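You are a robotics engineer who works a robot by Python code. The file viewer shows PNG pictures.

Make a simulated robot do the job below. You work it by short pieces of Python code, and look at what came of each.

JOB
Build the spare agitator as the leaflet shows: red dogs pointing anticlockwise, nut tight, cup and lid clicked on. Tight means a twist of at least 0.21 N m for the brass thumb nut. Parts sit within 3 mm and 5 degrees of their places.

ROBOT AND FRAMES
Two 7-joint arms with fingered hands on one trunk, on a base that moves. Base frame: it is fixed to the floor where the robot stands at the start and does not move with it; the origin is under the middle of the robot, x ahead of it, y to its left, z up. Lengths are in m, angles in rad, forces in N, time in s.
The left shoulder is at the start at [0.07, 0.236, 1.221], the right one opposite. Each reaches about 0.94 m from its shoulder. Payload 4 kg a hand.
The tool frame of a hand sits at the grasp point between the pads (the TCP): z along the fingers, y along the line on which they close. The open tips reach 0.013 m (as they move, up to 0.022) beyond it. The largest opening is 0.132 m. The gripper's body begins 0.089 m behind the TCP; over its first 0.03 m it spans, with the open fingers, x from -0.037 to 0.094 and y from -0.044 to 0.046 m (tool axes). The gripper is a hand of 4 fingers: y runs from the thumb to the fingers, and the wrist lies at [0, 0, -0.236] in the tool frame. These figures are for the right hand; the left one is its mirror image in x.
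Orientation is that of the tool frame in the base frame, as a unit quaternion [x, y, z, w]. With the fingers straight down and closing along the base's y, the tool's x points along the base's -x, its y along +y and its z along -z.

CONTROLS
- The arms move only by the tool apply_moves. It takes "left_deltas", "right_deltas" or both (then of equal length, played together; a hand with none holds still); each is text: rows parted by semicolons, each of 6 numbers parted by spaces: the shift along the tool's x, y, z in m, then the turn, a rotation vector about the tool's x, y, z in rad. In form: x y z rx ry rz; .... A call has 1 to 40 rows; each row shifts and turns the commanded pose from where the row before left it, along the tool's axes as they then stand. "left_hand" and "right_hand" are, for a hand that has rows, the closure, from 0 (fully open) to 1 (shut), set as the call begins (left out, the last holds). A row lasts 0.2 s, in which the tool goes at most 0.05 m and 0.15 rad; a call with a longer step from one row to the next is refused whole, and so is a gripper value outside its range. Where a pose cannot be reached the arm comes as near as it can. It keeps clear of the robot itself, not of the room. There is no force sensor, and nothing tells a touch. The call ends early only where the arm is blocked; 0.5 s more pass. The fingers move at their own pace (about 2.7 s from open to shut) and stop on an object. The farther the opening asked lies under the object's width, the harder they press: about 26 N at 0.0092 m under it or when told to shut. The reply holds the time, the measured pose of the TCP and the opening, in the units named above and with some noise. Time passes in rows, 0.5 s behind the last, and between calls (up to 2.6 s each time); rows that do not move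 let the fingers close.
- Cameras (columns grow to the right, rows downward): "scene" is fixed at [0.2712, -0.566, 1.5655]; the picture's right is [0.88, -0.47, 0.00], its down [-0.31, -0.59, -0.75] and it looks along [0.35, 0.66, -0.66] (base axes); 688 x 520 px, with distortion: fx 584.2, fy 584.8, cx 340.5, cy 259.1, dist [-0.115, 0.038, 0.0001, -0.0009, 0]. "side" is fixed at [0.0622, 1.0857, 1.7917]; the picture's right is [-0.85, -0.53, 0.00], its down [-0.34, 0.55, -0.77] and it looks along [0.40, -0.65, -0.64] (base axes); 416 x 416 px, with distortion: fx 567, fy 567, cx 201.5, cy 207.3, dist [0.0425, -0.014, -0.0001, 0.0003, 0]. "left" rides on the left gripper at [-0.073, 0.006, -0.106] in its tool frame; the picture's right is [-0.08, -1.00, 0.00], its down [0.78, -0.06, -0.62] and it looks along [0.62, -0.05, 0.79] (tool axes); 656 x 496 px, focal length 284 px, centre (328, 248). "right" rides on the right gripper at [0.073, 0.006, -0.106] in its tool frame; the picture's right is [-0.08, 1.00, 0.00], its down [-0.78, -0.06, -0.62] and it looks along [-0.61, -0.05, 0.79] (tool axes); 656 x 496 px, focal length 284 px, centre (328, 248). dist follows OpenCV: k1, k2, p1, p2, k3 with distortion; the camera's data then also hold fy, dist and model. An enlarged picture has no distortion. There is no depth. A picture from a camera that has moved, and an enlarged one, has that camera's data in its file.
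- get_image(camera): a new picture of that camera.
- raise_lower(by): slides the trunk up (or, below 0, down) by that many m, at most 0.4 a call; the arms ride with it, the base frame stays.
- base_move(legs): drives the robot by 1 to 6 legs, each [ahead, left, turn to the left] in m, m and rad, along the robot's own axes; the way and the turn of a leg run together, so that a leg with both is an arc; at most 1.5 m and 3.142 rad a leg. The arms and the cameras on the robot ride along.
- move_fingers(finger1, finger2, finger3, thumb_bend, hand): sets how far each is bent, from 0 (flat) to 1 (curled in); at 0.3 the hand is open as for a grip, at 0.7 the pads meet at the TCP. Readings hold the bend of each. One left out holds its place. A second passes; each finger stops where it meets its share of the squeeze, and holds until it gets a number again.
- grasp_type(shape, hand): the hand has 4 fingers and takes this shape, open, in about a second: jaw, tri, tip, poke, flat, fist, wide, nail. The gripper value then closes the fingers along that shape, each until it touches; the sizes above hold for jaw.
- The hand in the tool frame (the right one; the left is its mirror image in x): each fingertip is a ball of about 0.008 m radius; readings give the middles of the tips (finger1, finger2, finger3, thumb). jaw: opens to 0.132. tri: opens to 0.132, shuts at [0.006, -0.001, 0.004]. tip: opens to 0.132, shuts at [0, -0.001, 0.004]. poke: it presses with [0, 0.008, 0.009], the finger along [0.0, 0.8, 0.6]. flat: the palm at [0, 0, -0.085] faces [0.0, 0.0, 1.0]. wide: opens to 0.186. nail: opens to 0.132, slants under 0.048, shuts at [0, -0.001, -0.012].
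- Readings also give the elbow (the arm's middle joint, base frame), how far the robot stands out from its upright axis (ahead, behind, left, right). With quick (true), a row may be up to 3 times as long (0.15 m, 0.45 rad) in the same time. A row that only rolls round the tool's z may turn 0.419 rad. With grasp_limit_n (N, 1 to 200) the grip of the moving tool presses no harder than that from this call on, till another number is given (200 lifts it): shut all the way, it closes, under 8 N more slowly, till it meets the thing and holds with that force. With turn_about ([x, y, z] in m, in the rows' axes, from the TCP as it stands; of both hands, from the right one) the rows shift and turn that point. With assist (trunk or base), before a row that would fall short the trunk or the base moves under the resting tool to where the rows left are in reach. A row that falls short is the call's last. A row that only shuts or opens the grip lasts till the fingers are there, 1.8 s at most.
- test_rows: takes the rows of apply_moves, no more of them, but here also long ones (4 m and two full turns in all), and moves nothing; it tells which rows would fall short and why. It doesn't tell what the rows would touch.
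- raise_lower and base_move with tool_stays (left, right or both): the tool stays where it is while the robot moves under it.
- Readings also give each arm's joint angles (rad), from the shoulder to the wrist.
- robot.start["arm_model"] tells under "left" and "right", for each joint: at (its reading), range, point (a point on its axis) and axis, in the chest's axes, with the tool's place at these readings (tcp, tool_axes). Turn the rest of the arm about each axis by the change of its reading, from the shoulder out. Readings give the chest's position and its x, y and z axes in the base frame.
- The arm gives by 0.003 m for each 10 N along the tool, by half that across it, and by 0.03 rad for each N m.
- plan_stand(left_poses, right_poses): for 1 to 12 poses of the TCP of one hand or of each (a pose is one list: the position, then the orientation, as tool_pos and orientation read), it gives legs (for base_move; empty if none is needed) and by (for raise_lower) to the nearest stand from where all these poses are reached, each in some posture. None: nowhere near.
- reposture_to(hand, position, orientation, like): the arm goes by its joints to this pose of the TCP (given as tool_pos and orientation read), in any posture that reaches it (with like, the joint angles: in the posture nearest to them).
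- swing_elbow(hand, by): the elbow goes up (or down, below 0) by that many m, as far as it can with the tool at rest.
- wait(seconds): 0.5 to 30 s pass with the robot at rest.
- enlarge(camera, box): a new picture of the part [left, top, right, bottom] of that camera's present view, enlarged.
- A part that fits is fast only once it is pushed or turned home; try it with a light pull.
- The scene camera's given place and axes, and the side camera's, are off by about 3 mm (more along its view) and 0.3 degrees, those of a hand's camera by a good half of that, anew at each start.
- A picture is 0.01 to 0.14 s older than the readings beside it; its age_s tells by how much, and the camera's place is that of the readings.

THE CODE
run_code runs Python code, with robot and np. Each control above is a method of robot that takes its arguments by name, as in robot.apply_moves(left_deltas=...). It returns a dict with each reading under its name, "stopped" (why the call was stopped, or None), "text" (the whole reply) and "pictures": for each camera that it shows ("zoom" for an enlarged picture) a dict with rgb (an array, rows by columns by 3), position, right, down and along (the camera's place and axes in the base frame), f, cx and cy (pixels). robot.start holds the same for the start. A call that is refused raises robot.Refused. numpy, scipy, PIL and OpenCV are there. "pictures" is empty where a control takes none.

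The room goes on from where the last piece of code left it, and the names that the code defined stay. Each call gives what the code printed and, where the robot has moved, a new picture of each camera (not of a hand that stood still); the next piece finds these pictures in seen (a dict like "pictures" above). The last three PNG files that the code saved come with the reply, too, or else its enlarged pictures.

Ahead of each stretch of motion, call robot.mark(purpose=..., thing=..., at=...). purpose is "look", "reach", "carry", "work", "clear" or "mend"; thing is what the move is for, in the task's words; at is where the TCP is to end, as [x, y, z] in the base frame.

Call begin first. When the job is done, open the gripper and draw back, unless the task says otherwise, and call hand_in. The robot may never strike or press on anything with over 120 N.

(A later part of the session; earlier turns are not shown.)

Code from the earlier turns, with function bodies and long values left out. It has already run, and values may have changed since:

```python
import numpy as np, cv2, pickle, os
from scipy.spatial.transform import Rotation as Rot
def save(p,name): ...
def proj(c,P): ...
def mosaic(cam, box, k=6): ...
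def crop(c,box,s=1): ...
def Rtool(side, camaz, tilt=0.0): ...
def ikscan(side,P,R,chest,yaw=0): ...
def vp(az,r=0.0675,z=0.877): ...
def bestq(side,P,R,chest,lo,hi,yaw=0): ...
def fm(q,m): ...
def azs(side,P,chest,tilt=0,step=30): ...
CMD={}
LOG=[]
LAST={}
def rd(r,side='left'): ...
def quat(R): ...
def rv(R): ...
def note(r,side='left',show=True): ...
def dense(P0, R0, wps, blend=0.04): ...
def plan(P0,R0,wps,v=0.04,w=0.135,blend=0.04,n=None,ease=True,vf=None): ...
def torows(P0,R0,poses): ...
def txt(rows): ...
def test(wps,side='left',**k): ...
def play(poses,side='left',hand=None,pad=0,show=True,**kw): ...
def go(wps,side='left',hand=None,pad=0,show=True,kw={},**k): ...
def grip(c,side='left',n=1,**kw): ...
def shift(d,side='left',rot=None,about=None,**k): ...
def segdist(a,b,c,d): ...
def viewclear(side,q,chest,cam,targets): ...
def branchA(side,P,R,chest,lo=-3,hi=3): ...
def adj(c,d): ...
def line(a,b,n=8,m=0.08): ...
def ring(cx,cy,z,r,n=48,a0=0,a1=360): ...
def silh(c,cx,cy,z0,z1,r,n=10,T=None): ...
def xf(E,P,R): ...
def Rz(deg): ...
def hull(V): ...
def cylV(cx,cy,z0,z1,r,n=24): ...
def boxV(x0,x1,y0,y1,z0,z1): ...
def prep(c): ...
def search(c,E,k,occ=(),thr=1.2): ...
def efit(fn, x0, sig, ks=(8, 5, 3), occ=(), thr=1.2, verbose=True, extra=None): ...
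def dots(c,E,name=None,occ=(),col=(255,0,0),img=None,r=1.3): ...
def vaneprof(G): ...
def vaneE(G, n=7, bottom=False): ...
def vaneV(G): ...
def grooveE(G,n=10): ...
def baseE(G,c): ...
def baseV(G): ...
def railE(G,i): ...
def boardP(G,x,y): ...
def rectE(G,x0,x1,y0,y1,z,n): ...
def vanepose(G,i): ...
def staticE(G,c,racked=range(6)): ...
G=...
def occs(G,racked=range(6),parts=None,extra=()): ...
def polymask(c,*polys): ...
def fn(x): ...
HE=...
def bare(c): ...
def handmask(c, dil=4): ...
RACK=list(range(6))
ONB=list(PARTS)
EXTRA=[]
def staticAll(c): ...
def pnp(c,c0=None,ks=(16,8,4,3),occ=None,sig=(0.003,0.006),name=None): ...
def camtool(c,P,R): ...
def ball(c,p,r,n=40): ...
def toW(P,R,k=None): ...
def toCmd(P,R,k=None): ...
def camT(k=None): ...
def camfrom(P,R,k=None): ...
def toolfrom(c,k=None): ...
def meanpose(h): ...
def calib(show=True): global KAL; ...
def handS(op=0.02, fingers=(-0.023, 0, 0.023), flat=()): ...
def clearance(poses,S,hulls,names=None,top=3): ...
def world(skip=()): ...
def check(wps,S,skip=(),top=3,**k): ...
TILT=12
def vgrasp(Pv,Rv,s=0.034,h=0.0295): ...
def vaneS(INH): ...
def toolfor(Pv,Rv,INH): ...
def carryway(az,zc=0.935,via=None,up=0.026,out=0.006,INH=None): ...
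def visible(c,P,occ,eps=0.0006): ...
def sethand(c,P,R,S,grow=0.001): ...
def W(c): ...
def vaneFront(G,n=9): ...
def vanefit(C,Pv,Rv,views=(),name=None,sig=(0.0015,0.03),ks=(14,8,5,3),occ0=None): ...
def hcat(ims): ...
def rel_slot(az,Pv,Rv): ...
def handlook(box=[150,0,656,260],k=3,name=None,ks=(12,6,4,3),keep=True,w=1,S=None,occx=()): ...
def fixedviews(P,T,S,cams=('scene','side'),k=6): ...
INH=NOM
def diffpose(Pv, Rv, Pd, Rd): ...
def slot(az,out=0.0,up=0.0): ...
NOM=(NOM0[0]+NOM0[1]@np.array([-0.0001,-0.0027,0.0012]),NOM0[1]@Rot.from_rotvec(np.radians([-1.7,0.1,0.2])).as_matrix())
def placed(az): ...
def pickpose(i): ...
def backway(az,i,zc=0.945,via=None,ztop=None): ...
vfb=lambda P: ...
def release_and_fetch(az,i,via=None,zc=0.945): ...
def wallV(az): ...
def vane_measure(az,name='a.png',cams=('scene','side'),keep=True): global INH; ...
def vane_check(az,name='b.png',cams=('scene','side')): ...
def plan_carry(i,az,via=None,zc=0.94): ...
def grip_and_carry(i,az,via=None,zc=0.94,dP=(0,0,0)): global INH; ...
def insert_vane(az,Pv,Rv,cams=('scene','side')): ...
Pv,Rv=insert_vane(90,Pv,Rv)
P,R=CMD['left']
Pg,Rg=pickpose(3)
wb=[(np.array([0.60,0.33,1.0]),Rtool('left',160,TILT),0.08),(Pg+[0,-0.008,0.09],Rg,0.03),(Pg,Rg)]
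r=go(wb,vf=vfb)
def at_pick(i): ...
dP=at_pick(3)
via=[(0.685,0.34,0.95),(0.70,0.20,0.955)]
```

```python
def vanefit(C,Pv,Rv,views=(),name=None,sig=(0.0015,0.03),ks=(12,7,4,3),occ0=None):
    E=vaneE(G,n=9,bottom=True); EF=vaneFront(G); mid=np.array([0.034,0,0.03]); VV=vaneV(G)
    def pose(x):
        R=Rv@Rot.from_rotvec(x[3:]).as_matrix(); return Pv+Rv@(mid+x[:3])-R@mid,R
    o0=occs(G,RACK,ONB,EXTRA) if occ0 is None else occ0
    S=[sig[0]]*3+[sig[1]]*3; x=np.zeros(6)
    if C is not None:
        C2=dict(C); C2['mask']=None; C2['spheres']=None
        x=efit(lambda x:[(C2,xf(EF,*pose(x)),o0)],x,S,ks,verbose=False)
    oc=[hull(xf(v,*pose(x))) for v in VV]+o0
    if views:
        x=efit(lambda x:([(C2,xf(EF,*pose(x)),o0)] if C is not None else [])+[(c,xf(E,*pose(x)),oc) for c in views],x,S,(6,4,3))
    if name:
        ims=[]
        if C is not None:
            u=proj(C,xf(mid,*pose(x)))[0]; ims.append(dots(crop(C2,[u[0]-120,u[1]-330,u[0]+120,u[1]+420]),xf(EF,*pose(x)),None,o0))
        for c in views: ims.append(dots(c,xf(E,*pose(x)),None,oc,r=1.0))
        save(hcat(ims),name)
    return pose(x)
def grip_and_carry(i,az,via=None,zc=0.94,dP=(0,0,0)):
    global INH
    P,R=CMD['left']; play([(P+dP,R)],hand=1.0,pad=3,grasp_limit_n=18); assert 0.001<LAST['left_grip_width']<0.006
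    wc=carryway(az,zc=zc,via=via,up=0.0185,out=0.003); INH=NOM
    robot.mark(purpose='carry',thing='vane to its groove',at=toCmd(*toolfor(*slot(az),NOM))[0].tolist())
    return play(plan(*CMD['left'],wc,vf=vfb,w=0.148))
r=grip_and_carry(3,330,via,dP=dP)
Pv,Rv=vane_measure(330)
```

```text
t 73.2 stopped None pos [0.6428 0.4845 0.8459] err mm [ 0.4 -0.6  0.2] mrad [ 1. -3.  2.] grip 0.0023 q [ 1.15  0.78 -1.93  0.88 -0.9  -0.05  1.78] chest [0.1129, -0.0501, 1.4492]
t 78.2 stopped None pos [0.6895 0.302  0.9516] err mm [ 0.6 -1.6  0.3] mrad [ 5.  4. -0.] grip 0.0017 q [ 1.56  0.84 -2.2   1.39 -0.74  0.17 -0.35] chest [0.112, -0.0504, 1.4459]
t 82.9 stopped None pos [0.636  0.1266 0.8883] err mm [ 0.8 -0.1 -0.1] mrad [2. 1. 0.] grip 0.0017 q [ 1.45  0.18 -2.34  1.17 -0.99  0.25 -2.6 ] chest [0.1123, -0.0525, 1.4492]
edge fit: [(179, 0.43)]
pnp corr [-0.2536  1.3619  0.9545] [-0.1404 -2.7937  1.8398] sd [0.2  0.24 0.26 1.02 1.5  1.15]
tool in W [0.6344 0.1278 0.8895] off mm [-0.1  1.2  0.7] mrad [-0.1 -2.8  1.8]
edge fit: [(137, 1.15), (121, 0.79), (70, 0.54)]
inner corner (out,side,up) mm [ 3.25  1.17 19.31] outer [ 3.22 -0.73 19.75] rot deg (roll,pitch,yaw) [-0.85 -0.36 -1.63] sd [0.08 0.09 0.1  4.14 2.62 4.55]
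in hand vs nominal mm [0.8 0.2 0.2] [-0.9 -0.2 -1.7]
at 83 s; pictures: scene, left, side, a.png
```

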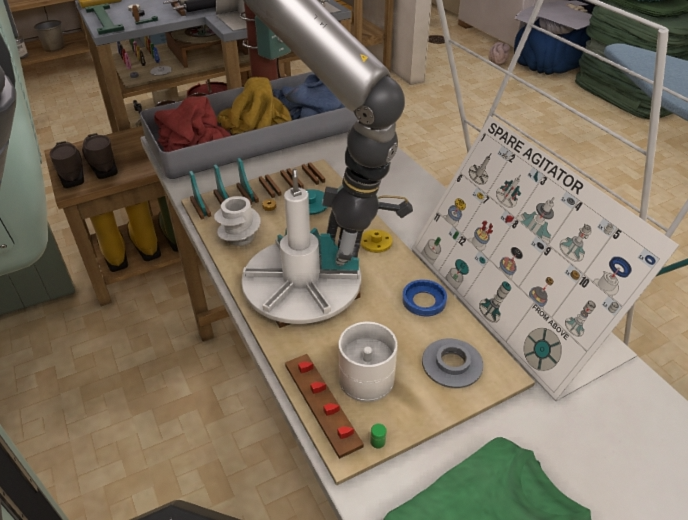

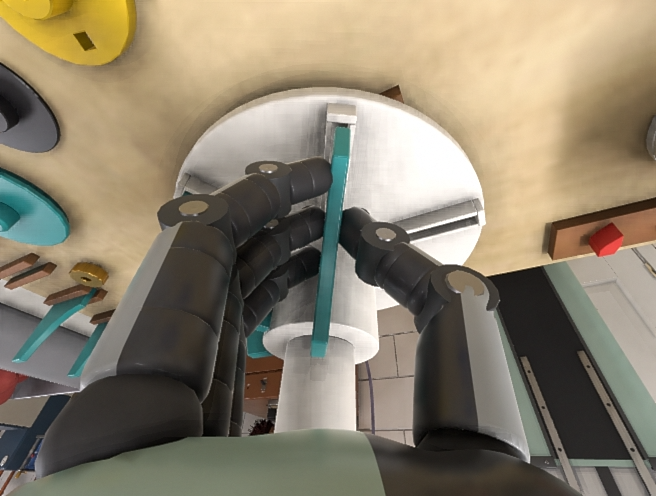

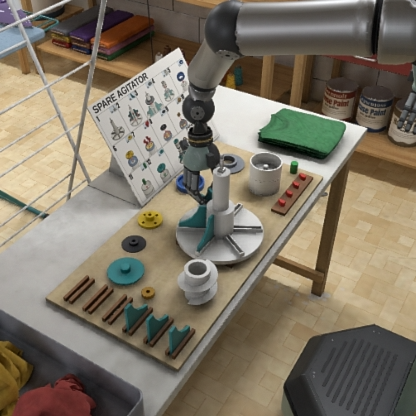

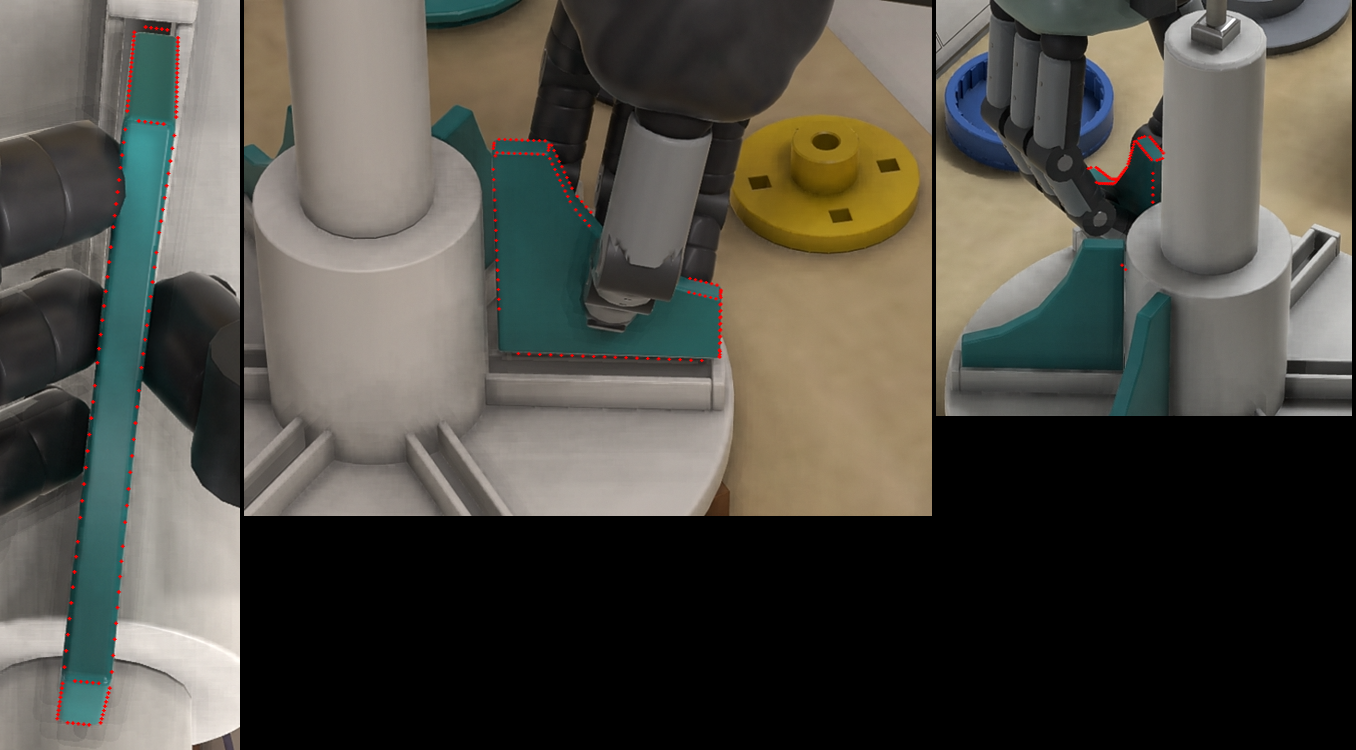

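```python
print(LAST['left_fingertips'])
Pv,Rv=insert_vane(330,Pv,Rv); print(LAST['left_fingertips'])
```

```text
[[-0.0227, 0.0059, 0.0049], [-0.0001, 0.0073, 0.0065], [0.023, 0.0076, 0.0048], [-0.0001, -0.0125, 0.0035]]
t 83.9 stopped None pos [0.6333 0.1257 0.8847] err mm [ 1.1 -2.   1. ] mrad [ 3.  2. -5.] grip 0.0017 q [ 1.44  0.17 -2.34  1.16 -1.    0.24 -2.58] chest [0.1125, -0.0525, 1.4492]
edge fit: [(166, 0.48)]
pnp corr [-0.157   0.3674  0.7295] [ 0.8702  0.3791 -3.056 ] sd [0.19 0.23 0.24 1.   1.43 1.14]
tool in W [0.6314 0.1283 0.8849] off mm [-0.1  0.7  0.8] mrad [ 0.9  0.4 -3.1]
edge fit: [(135, 1.02), (115, 0.87), (49, 0.51)]
inner corner (out,side,up) mm [ 0.23 -0.2  14.98] outer [ 0.23 -0.56 14.78] rot deg (roll,pitch,yaw) [-0.03  0.17 -0.31] sd [0.1  0.09 0.11 4.2  3.08 4.56]
in hand vs nominal mm [0.9 0.3 0.2] [-0.9 -0.2 -1.8]
t 85.4 stopped None pos [0.6337 0.128  0.8689] err mm [ 1.7 -0.2  1.6] mrad [4. 3. 2.] grip 0.0017 q [ 1.39  0.17 -2.31  1.1  -1.01  0.23 -2.61] chest [0.1122, -0.052, 1.4471]
edge fit: [(173, 0.45)]
pnp corr [1.1265 0.0658 1.7022] [3.4566 4.8705 0.148 ] sd [0.16 0.2  0.23 0.96 1.27 1.06]
tool in W [0.6319 0.1285 0.87  ] off mm [0.7 0.4 2.3] mrad [3.5 4.9 0.1]
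edge fit: [(123, 1.04), (68, 0.92), (50, 0.48)]
inner corner (out,side,up) mm [ 0.33 -0.7   0.1 ] outer [ 0.33 -0.21  0.07] rot deg (roll,pitch,yaw) [-0.28  0.02  0.42] sd [0.13 0.13 0.12 6.27 3.97 6.45]
in hand vs nominal mm [ 0.8 -0.5  0.1] [-1.2 -0.6 -1.4]
[[-0.0227, 0.0059, 0.0049], [0.0007, 0.0066, 0.0049], [0.0225, 0.0083, 0.0051], [-0.0001, -0.0125, 0.0035]]
at 85 s; pictures: scene, left, side, a.png, b.png
```

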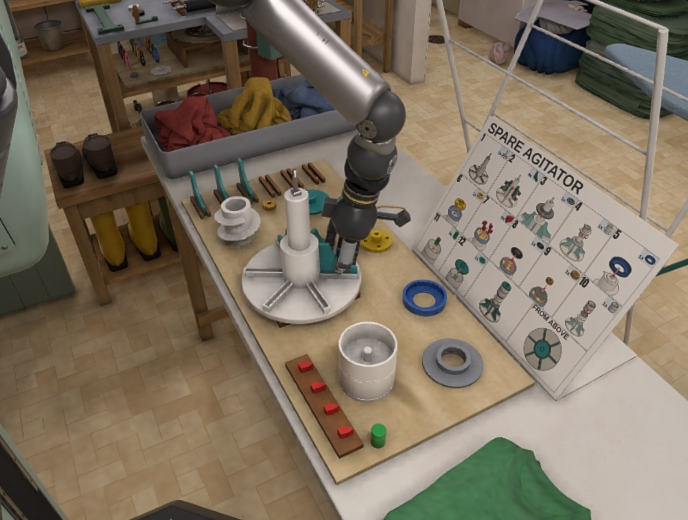

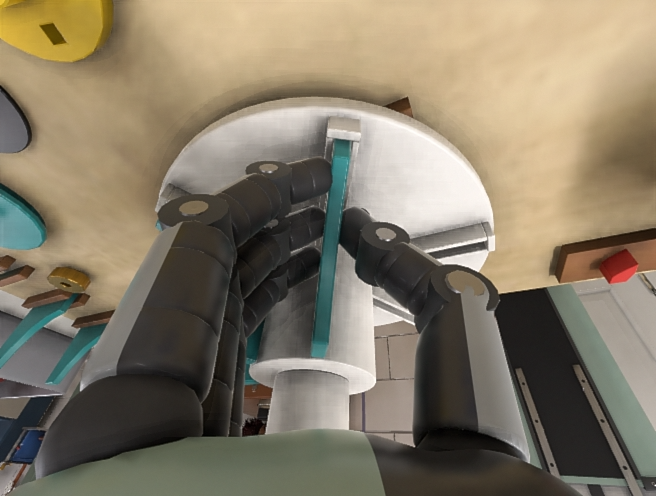

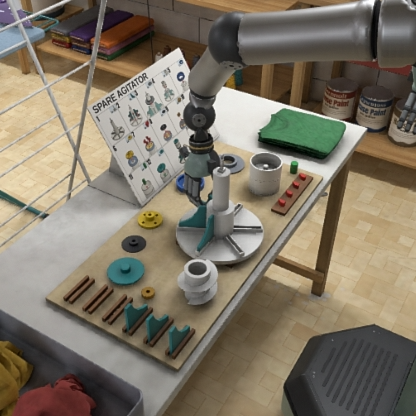

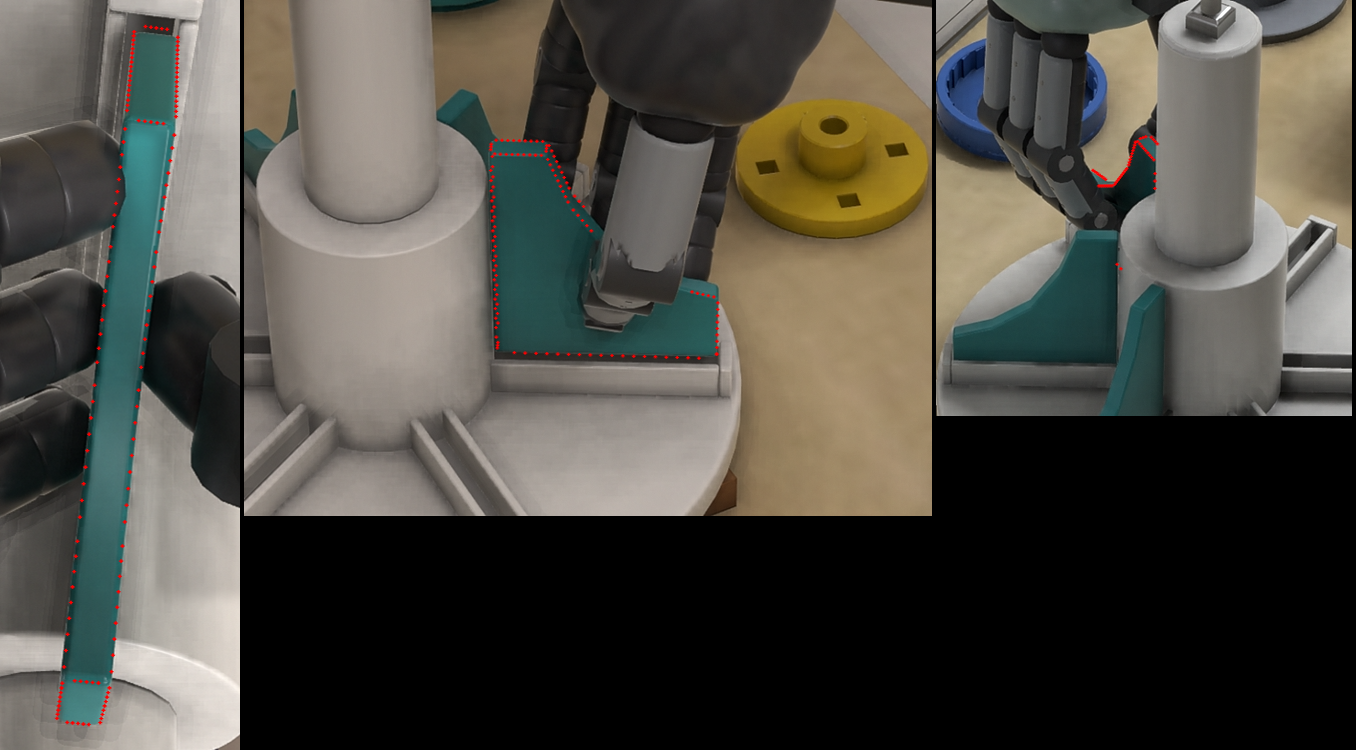

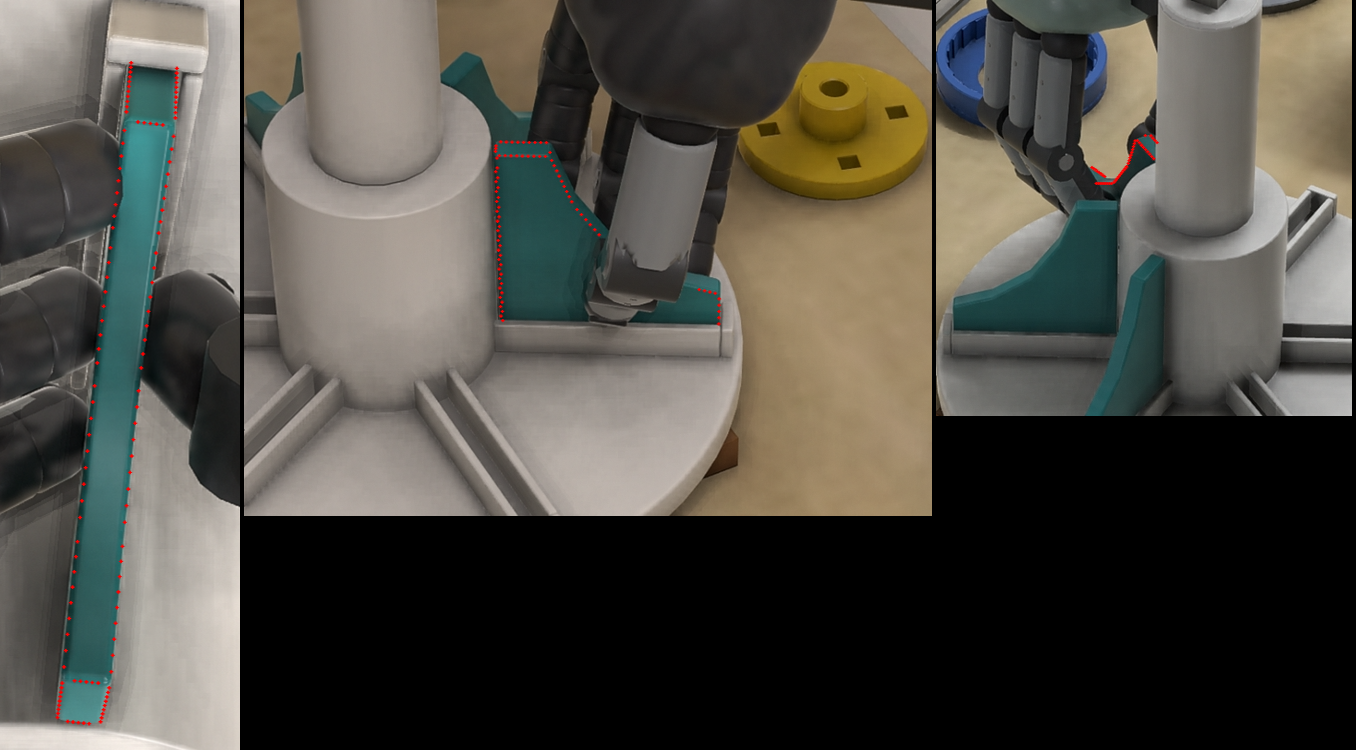

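```python
placed(330); calib(False)
def pickpose(i):
    P,R=vgrasp(*vanepose(G,i),s=0.0335,h=0.0282); return toCmd(P+[0.0012,0,0],R)
def release_and_fetch(az,i,via=None,zc=0.945):
    wb=backway(az,i,via=via,zc=zc)
    fine=plan(*CMD['left'],wb,v=0.008,w=0.05,ease=False); cl=clearance([toW(*p) for p in fine],handS(0.024),*world(),4); print(*cl,sep='\n')
    assert cl[0][0]>1.0 and 'every row is in reach' in test(wb)['text']
    P,R=CMD['left']
    robot.mark(purpose='clear',thing='vane in its groove',at=(P+[0,0,0.07]).tolist())
    play([(P+[0,0,0.0014],R)]*2,hand=0.81,show=False)
    p=plan(*CMD['left'],backway(az,i,via=via,zc=zc),vf=vfb,w=0.148)
    robot.mark(purpose='reach',thing='next vane',at=wb[-1][0].tolist())
    return play(p)
r=release_and_fetch(330,2,via=[(0.685,0.21,0.955),(0.655,0.35,0.95)])
dP=at_pick(2); vane_check(330)
via=[(0.515,0.35,0.955)]
wc=plan_carry(2,150,via,zc=0.95)
```

```text
(2.5, 'rail2', 'row', 122, [-0.023, 0.019, 0.005, 0.008])
(4.7, 'vane1', 'row', 122, [0.0, -0.041, -0.03, 0.012])
(5.7, 'vane1', 'row', 122, [0.0, -0.036, -0.023, 0.012])
(5.7, 'vane1', 'row', 122, [0.0, -0.036, -0.023, 0.012])
44 rows; every row is in reach
left fingertips at the last pose, as now bent (base frame): [[0.594, 0.464, 0.836], [0.595, 0.486, 0.841], [0.596, 0.508, 0.846], [0.576, 0.486, 0.843]]
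t 92.2 stopped None pos [0.6648 0.3068 0.9515] err mm [ 0.6 -0.5 -0. ] mrad [ 3.  6. -0.] grip 0.0251 q [ 1.21  0.98 -1.62  1.42 -1.02 -0.04 -0.57] chest [0.1115, -0.0514, 1.447]
t 97.1 stopped None pos [0.5878 0.4839 0.8461] err mm [ 0.1 -1.7  0.7] mrad [ 2.  5. -6.] grip 0.0251 q [ 0.88  0.97 -1.43  1.12 -1.02 -0.35  1.64] chest [0.1113, -0.0512, 1.4466]
edge fit: [(295, 0.83)]
pnp corr [-0.1898 -0.9348  0.7021] [ 1.1341  4.0401 -7.3082] sd [0.16 0.19 0.23 1.72 1.08 0.99]
tool in W [0.5876 0.4848 0.8469] off mm [ 0.1 -0.8  0.8] mrad [ 1.1  4.  -7.3]
to wanted mm [-0.1  0.8 -0.8]
edge fit: [(138, 0.75), (76, 0.44)]
inner corner (out,side,up) mm [0.17 0.58 0.06] outer [0.16 0.04 0.44] rot deg (roll,pitch,yaw) [ 0.79 -0.34 -0.46] sd [ 0.13  0.24  0.14 10.07  3.67 10.47]
clear
   (0.5, 'hub', 'row', 60, [0.027, -0.003, 0.04, 0.004])
   (2.4, 'groove150', 'row', 60, [0.027, -0.003, 0.04, 0.004])
   (8.4, 'vane1', 'row', 0, [0.0, -0.036, -0.03, 0.012])
   (8.9, 'vane1', 'row', 0, [0.0, -0.036, -0.03, 0.012])
21 rows; every row is in reach
left fingertips at the last pose, as now bent (base frame): [[0.479, 0.19, 0.88], [0.498, 0.178, 0.885], [0.518, 0.168, 0.89], [0.52, 0.215, 0.885]]
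at 97 s; pictures: scene, left, side, b.png
```

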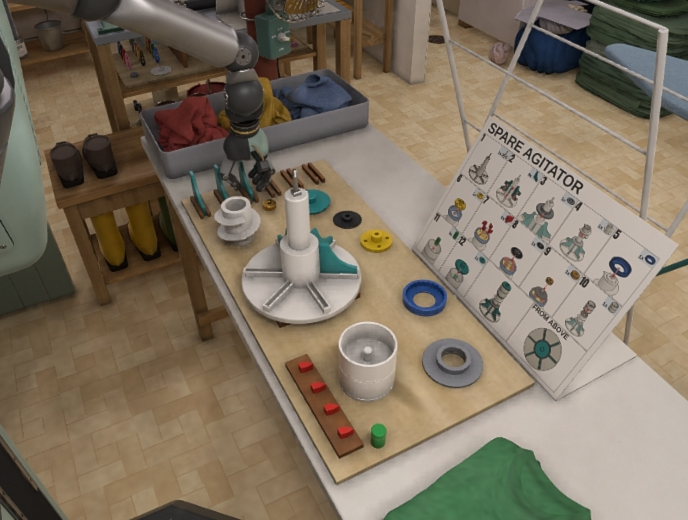

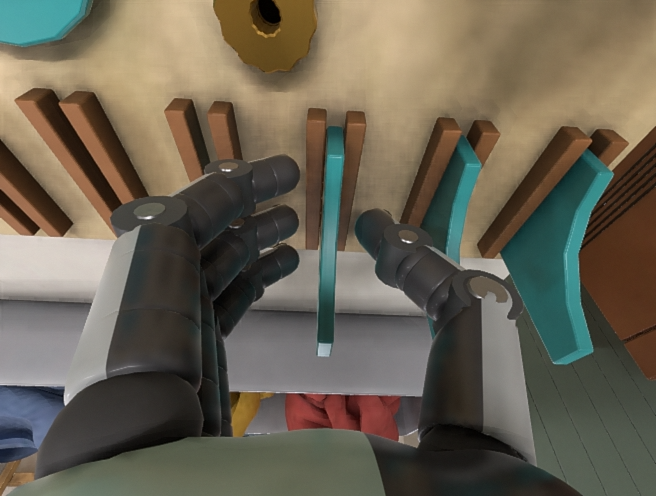

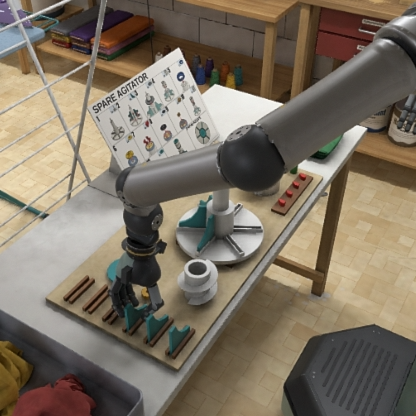

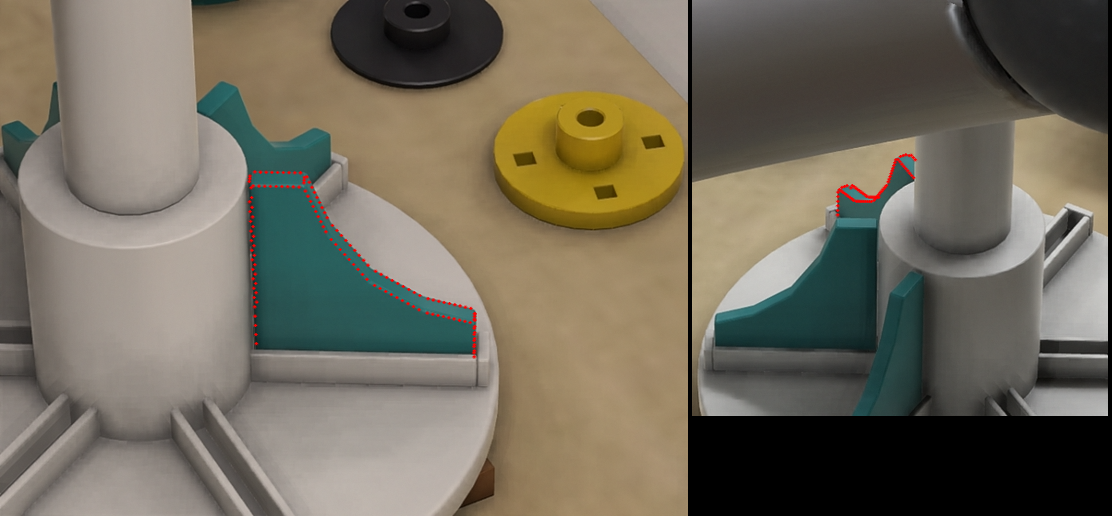

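```python
NOM=(NOM[0]+NOM[1]@np.array([0.0005,0,0.0007]),NOM[1]@Rot.from_rotvec(np.radians([-0.8,-0.1,-0.5])).as_matrix())
r=grip_and_carry(2,150,via,zc=0.95,dP=dP)
Pv,Rv=vane_measure(150)
```

```text
t 98.9 stopped None pos [0.5874 0.4839 0.8445] err mm [-0.1 -1.7 -0. ] mrad [ 2.  4. -0.] grip 0.0023 q [ 0.88  0.97 -1.43  1.11 -1.03 -0.35  1.65] chest [0.1115, -0.0511, 1.4466]
t 104.6 stopped None pos [0.5068 0.1976 0.8885] err mm [-1.   0.7  1. ] mrad [ 2.  0. -2.] grip 0.0023 q [ 0.83  1.04 -1.54  1.94 -0.83 -0.54  0.1 ] chest [0.1121, -0.0516, 1.4493]
edge fit: [(168, 0.92)]
pnp corr [0.7515 0.3432 1.5385] [-0.6534  1.5741 -0.7281] sd [0.2  0.32 0.19 1.36 1.   1.67]
tool in W [0.5077 0.1973 0.8895] off mm [0.6 0.2 1.4] mrad [-0.7  1.6 -0.7]
edge fit: [(139, 1.42), (88, 0.4), (61, 0.48)]
inner corner (out,side,up) mm [ 1.21 -0.01 19.7 ] outer [ 1.2   0.78 19.31] rot deg (roll,pitch,yaw) [-0.56  0.33  0.68] sd [0.1  0.07 0.11 3.28 3.43 3.68]
in hand vs nominal mm [-1.4  0.4 -0.2] [-0.6  0.4  0.7]
at 105 s; pictures: scene, left, side, a.png
```

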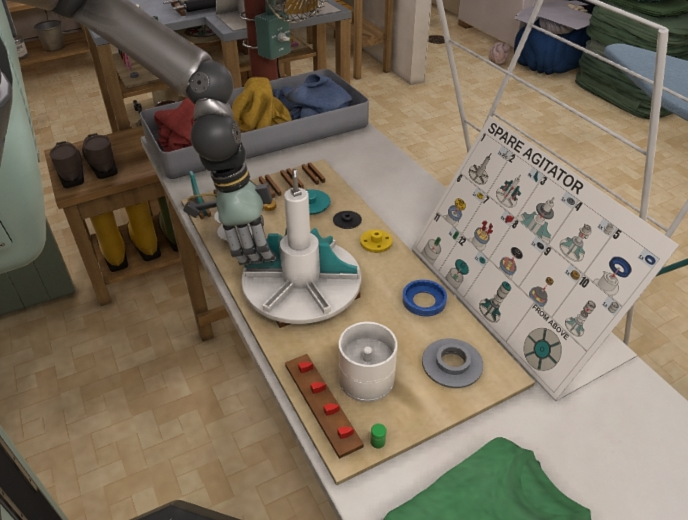

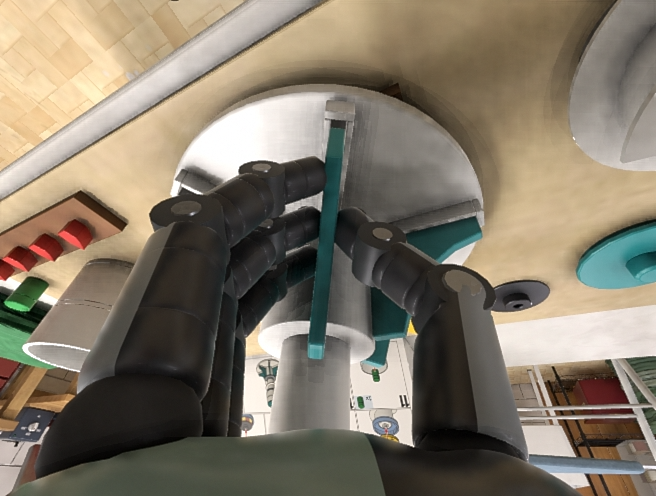

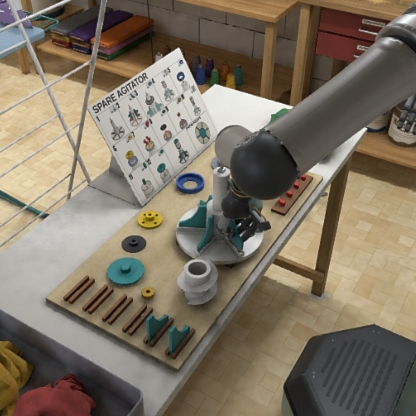

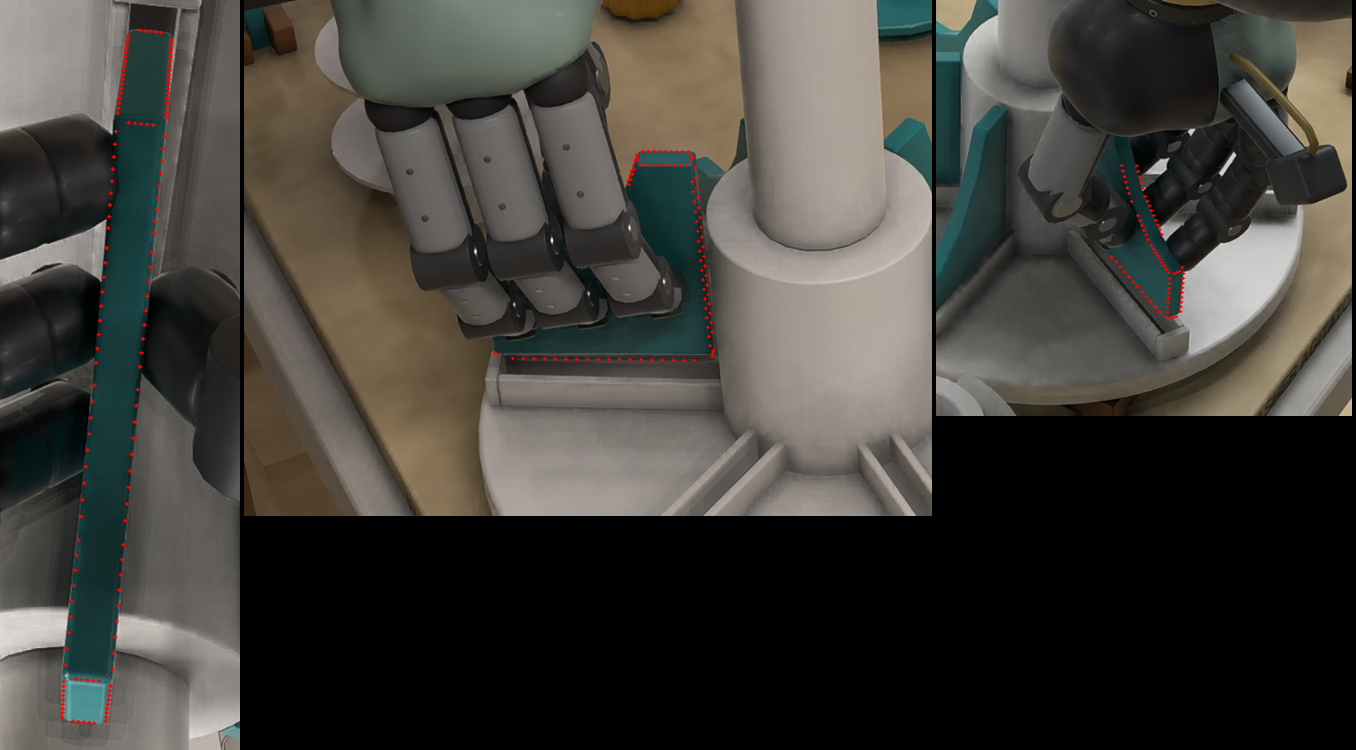

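```python
Pv,Rv=insert_vane(150,Pv,Rv); os.remove('a.png')
```

```text
t 105.2 stopped None pos [0.5096 0.198  0.8852] err mm [0.2 1.1 2.4] mrad [4. 5. 3.] grip 0.0023 q [ 0.83  1.03 -1.54  1.91 -0.84 -0.52  0.09] chest [0.1124, -0.0516, 1.4493]
edge fit: [(161, 0.98)]
pnp corr [0.8836 0.6814 2.1073] [0.1826 3.8829 1.0989] sd [0.21 0.31 0.2  1.4  1.06 1.57]
tool in W [0.5093 0.1978 0.8852] off mm [0.6 0.8 1.8] mrad [0.2 3.9 1.1]
edge fit: [(137, 1.08), (84, 1.16), (59, 0.71)]
inner corner (out,side,up) mm [ 0.49 -1.58 15.11] outer [ 0.48 -0.61 15.34] rot deg (roll,pitch,yaw) [-0.64 -0.2   0.83] sd [0.1  0.09 0.13 4.38 4.   4.79]
in hand vs nominal mm [-1.3 -0.6 -0.1] [-1.3  0.3  1.4]
t 106.9 stopped None pos [0.5088 0.1956 0.8692] err mm [-0.7 -0.2  3.1] mrad [-3. -3.  2.] grip 0.0024 q [ 0.84  1.02 -1.59  1.88 -0.77 -0.5   0.05] chest [0.1106, -0.0513, 1.448]
edge fit: [(74, 0.91)]
pnp corr [ 0.3942 -0.4738 -0.737 ] [ 4.1179 -6.6428  1.939 ] sd [0.23 0.31 0.29 2.14 1.66 1.49]
tool in W [0.5099 0.196  0.8663] off mm [ 1.1  0.  -0.4] mrad [ 4.1 -6.6  1.9]
edge fit: [(116, 0.56), (23, 0.47), (33, 2.07)]
inner corner (out,side,up) mm [ 0.51  0.24 -2.98] outer [ 0.5  -0.46 -2.38] rot deg (roll,pitch,yaw) [-0.87 -0.51 -0.61] sd [0.16 0.12 0.13 6.14 5.5  6.19]
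in hand vs nominal mm [ 0.4 -0.2  0.4] [-1.4 -0.5  0.5]
at 107 s; pictures: scene, left, side, b.png
```

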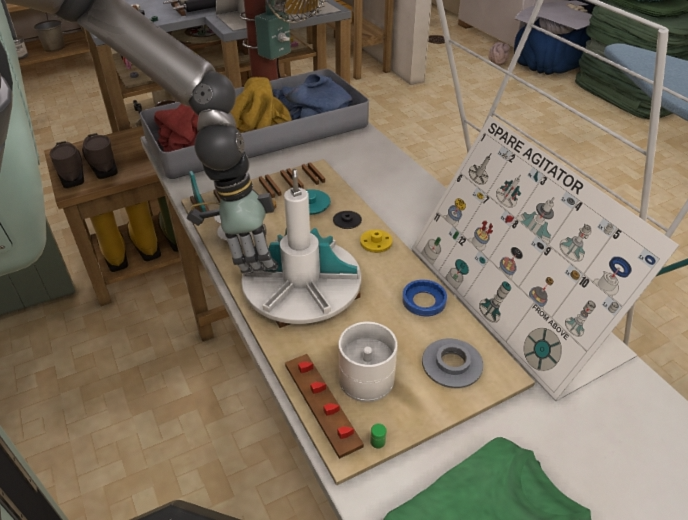

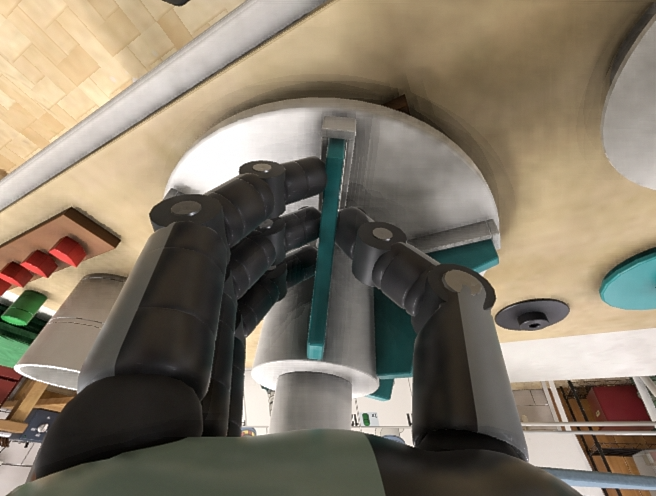

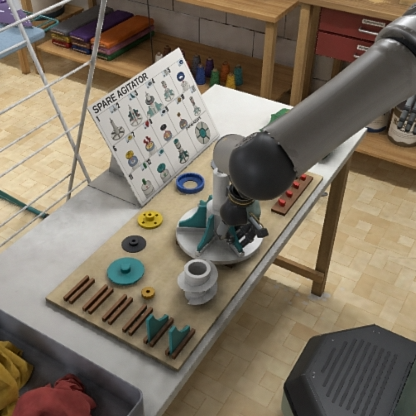

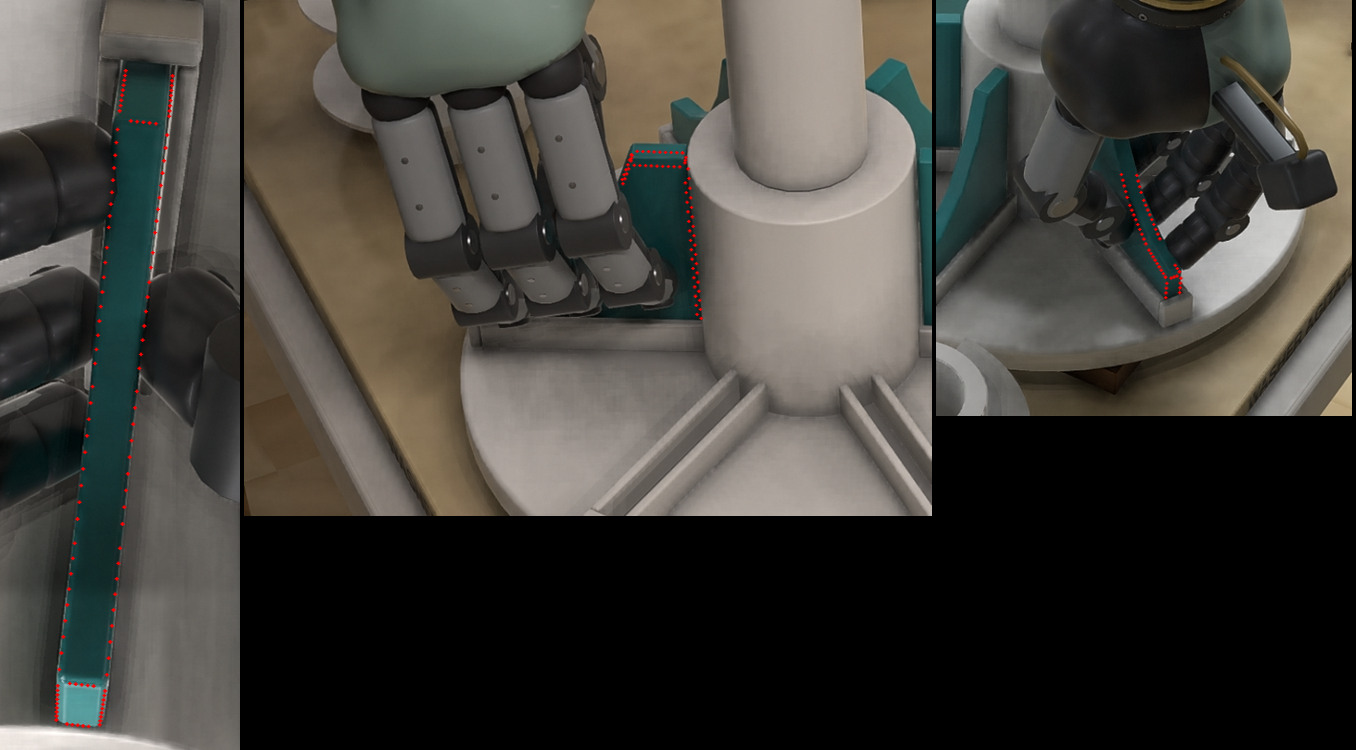

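```python
def nowW():
    P,R=rd(LAST); Pc,Rc=CMD['left']; R=Rot.from_rotvec(0.7*rv(R@Rc.T)).as_matrix()@Rc
    return toW(0.8*P+0.2*Pc,R)
def handlook(box=[150,0,656,260],k=3,name=None,ks=(12,6,4,3),keep=True,w=1,S=None,occx=()):
    L=mosaic('left',box,k=k); handmask(L); T=nowW(); c0=camfrom(*T)
    sethand(L,*T,handS(max(LAST['left_grip_width'],0.003)) if S is None else S,0.002)
    C=pnp(L,c0,ks=ks,sig=(0.0012,0.003),name=name,occ=occs(G,RACK,ONB,EXTRA)+[hull(v) for v in occx])
    P,R=toolfrom(C); T=toW(*CMD['left']); print('tool in W',P,'off cmd mm',((P-T[0])*1000).round(1),'mrad',(rv(R@T[1].T)*1000).round(1))
    if keep: HE.append(dict(cam=bare(C),read=dict(LAST),given=bare(L),cmd=CMD['left'],w=w))
    return C
placed(150); calib(False)
r=release_and_fetch(150,1,via=[(0.51,0.35,0.95)])
dP=at_pick(1); vane_check(150)
via=[(0.47,0.33,0.955),(0.452,0.19,0.955)]
wc=plan_carry(1,210,via,zc=0.95)
```

```text
(2.5, 'rail1', 'row', 60, [-0.023, 0.019, 0.005, 0.008])
(4.7, 'vane0', 'row', 60, [0.0, -0.041, -0.03, 0.012])
(5.7, 'vane0', 'row', 60, [0.0, -0.036, -0.023, 0.012])
(5.7, 'vane0', 'row', 60, [0.0, -0.036, -0.023, 0.012])
21 rows; every row is in reach
left fingertips at the last pose, as now bent (base frame): [[0.541, 0.464, 0.837], [0.542, 0.486, 0.842], [0.542, 0.509, 0.847], [0.523, 0.486, 0.844]]
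t 113.1 stopped None pos [0.5338 0.4856 0.8468] err mm [ 1.  -0.   1.4] mrad [ 2.  2. -3.] grip 0.0237 q [ 0.81  1.11 -1.46  1.34 -0.97 -0.39  1.73] chest [0.1123, -0.0498, 1.4468]
edge fit: [(202, 1.01)]
pnp corr [ 0.0202  0.0631 -0.1492] [0.5413 1.9229 0.7913] sd [0.23 0.22 0.24 2.04 1.37 1.49]
tool in W [0.5333 0.4858 0.8471] off cmd mm [0.6 0.1 1. ] mrad [ 1.8  3.5 -1.2]
to wanted mm [-0.6 -0.1 -1. ]
edge fit: [(136, 0.63), (111, 0.6)]
inner corner (out,side,up) mm [-0.02 -0.16 -0.04] outer [-0.02  0.14  0.04] rot deg (roll,pitch,yaw) [-0.29 -0.07  0.26] sd [0.11 0.13 0.13 6.24 3.07 5.92]
clear
   (0.5, 'hub', 'row', 67, [0.027, -0.003, 0.039, 0.004])
   (2.4, 'groove210', 'row', 67, [0.027, -0.003, 0.039, 0.004])
   (8.5, 'vane0', 'row', 0, [0.0, -0.036, -0.03, 0.012])
   (9.0, 'vane0', 'row', 0, [0.0, -0.036, -0.03, 0.012])
16 rows; every row is in reach
left fingertips at the last pose, as now bent (base frame): [[0.501, 0.096, 0.879], [0.521, 0.106, 0.884], [0.54, 0.119, 0.888], [0.499, 0.144, 0.884]]
at 113 s; pictures: scene, left, side, b.png
```

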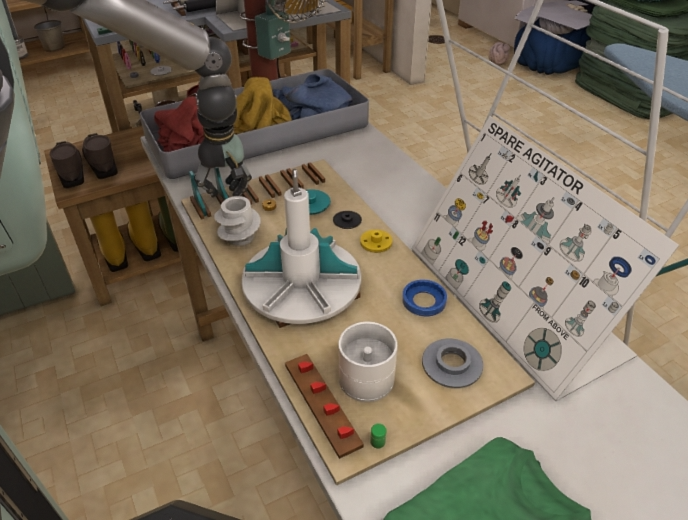

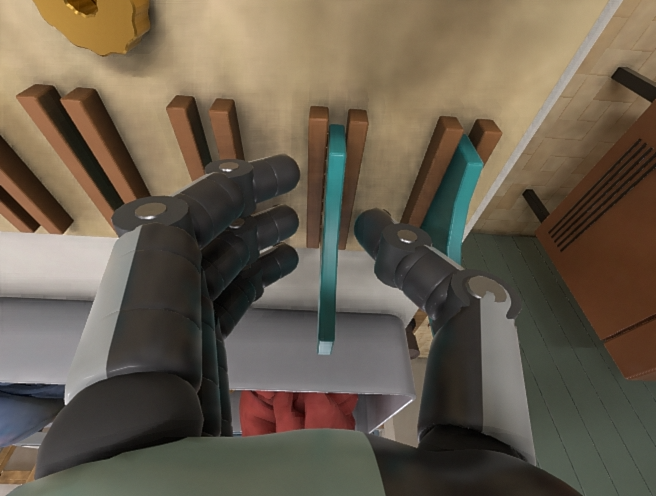

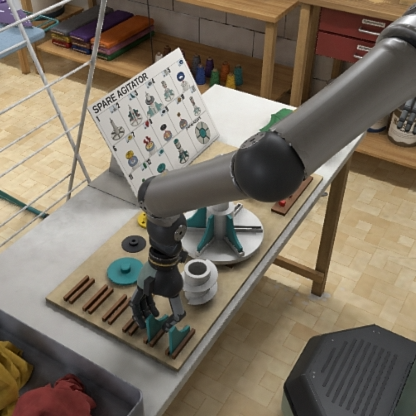

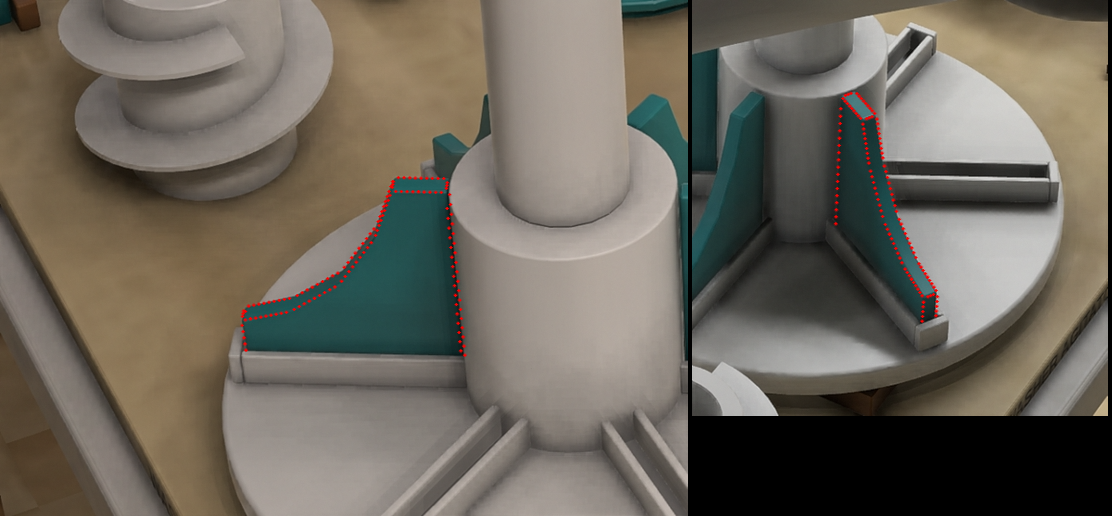

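```python
NOM=(NOM[0]+NOM[1]@np.array([-0.0006,0,0]),NOM[1]@Rot.from_rotvec(np.radians([-0.4,0.1,0.4])).as_matrix())
r=grip_and_carry(1,210,via,zc=0.95,dP=dP)
Pv,Rv=vane_measure(210)
```

```text
t 114.4 stopped None pos [0.5336 0.4858 0.8463] err mm [1.4 0.2 1.9] mrad [ 3.  1. -3.] grip 0.002 q [ 0.81  1.11 -1.46  1.34 -0.97 -0.39  1.73] chest [0.1124, -0.0498, 1.4468]
t 118.6 stopped None pos [0.5097 0.1235 0.888 ] err mm [ 1.4 -1.1  0.5] mrad [ 1.  4. -3.] grip 0.0009 q [ 1.23  0.61 -2.05  1.93 -1.   -0.7   1.76] chest [0.1126, -0.0524, 1.4511]
edge fit: [(273, 0.6)]
pnp corr [0.9943 1.6013 0.7718] [0.9543 0.9195 0.777 ] sd [0.14 0.12 0.15 0.65 0.94 0.42]
tool in W [0.5097 0.1256 0.8893] off cmd mm [2.  0.9 1.1] mrad [ 1.5  3.7 -1.5]
edge fit: [(142, 1.03), (46, 0.58), (137, 0.59)]
inner corner (out,side,up) mm [ 2.77 -0.34 18.88] outer [ 2.76 -0.06 20.07] rot deg (roll,pitch,yaw) [-0.56 -1.02  0.23] sd [0.09 0.08 0.1  4.16 3.34 4.59]
in hand vs nominal mm [ 1.9 -0.5 -0.7] [-0.4 -0.9  0.3]
at 119 s; pictures: scene, left, side, a.png
```

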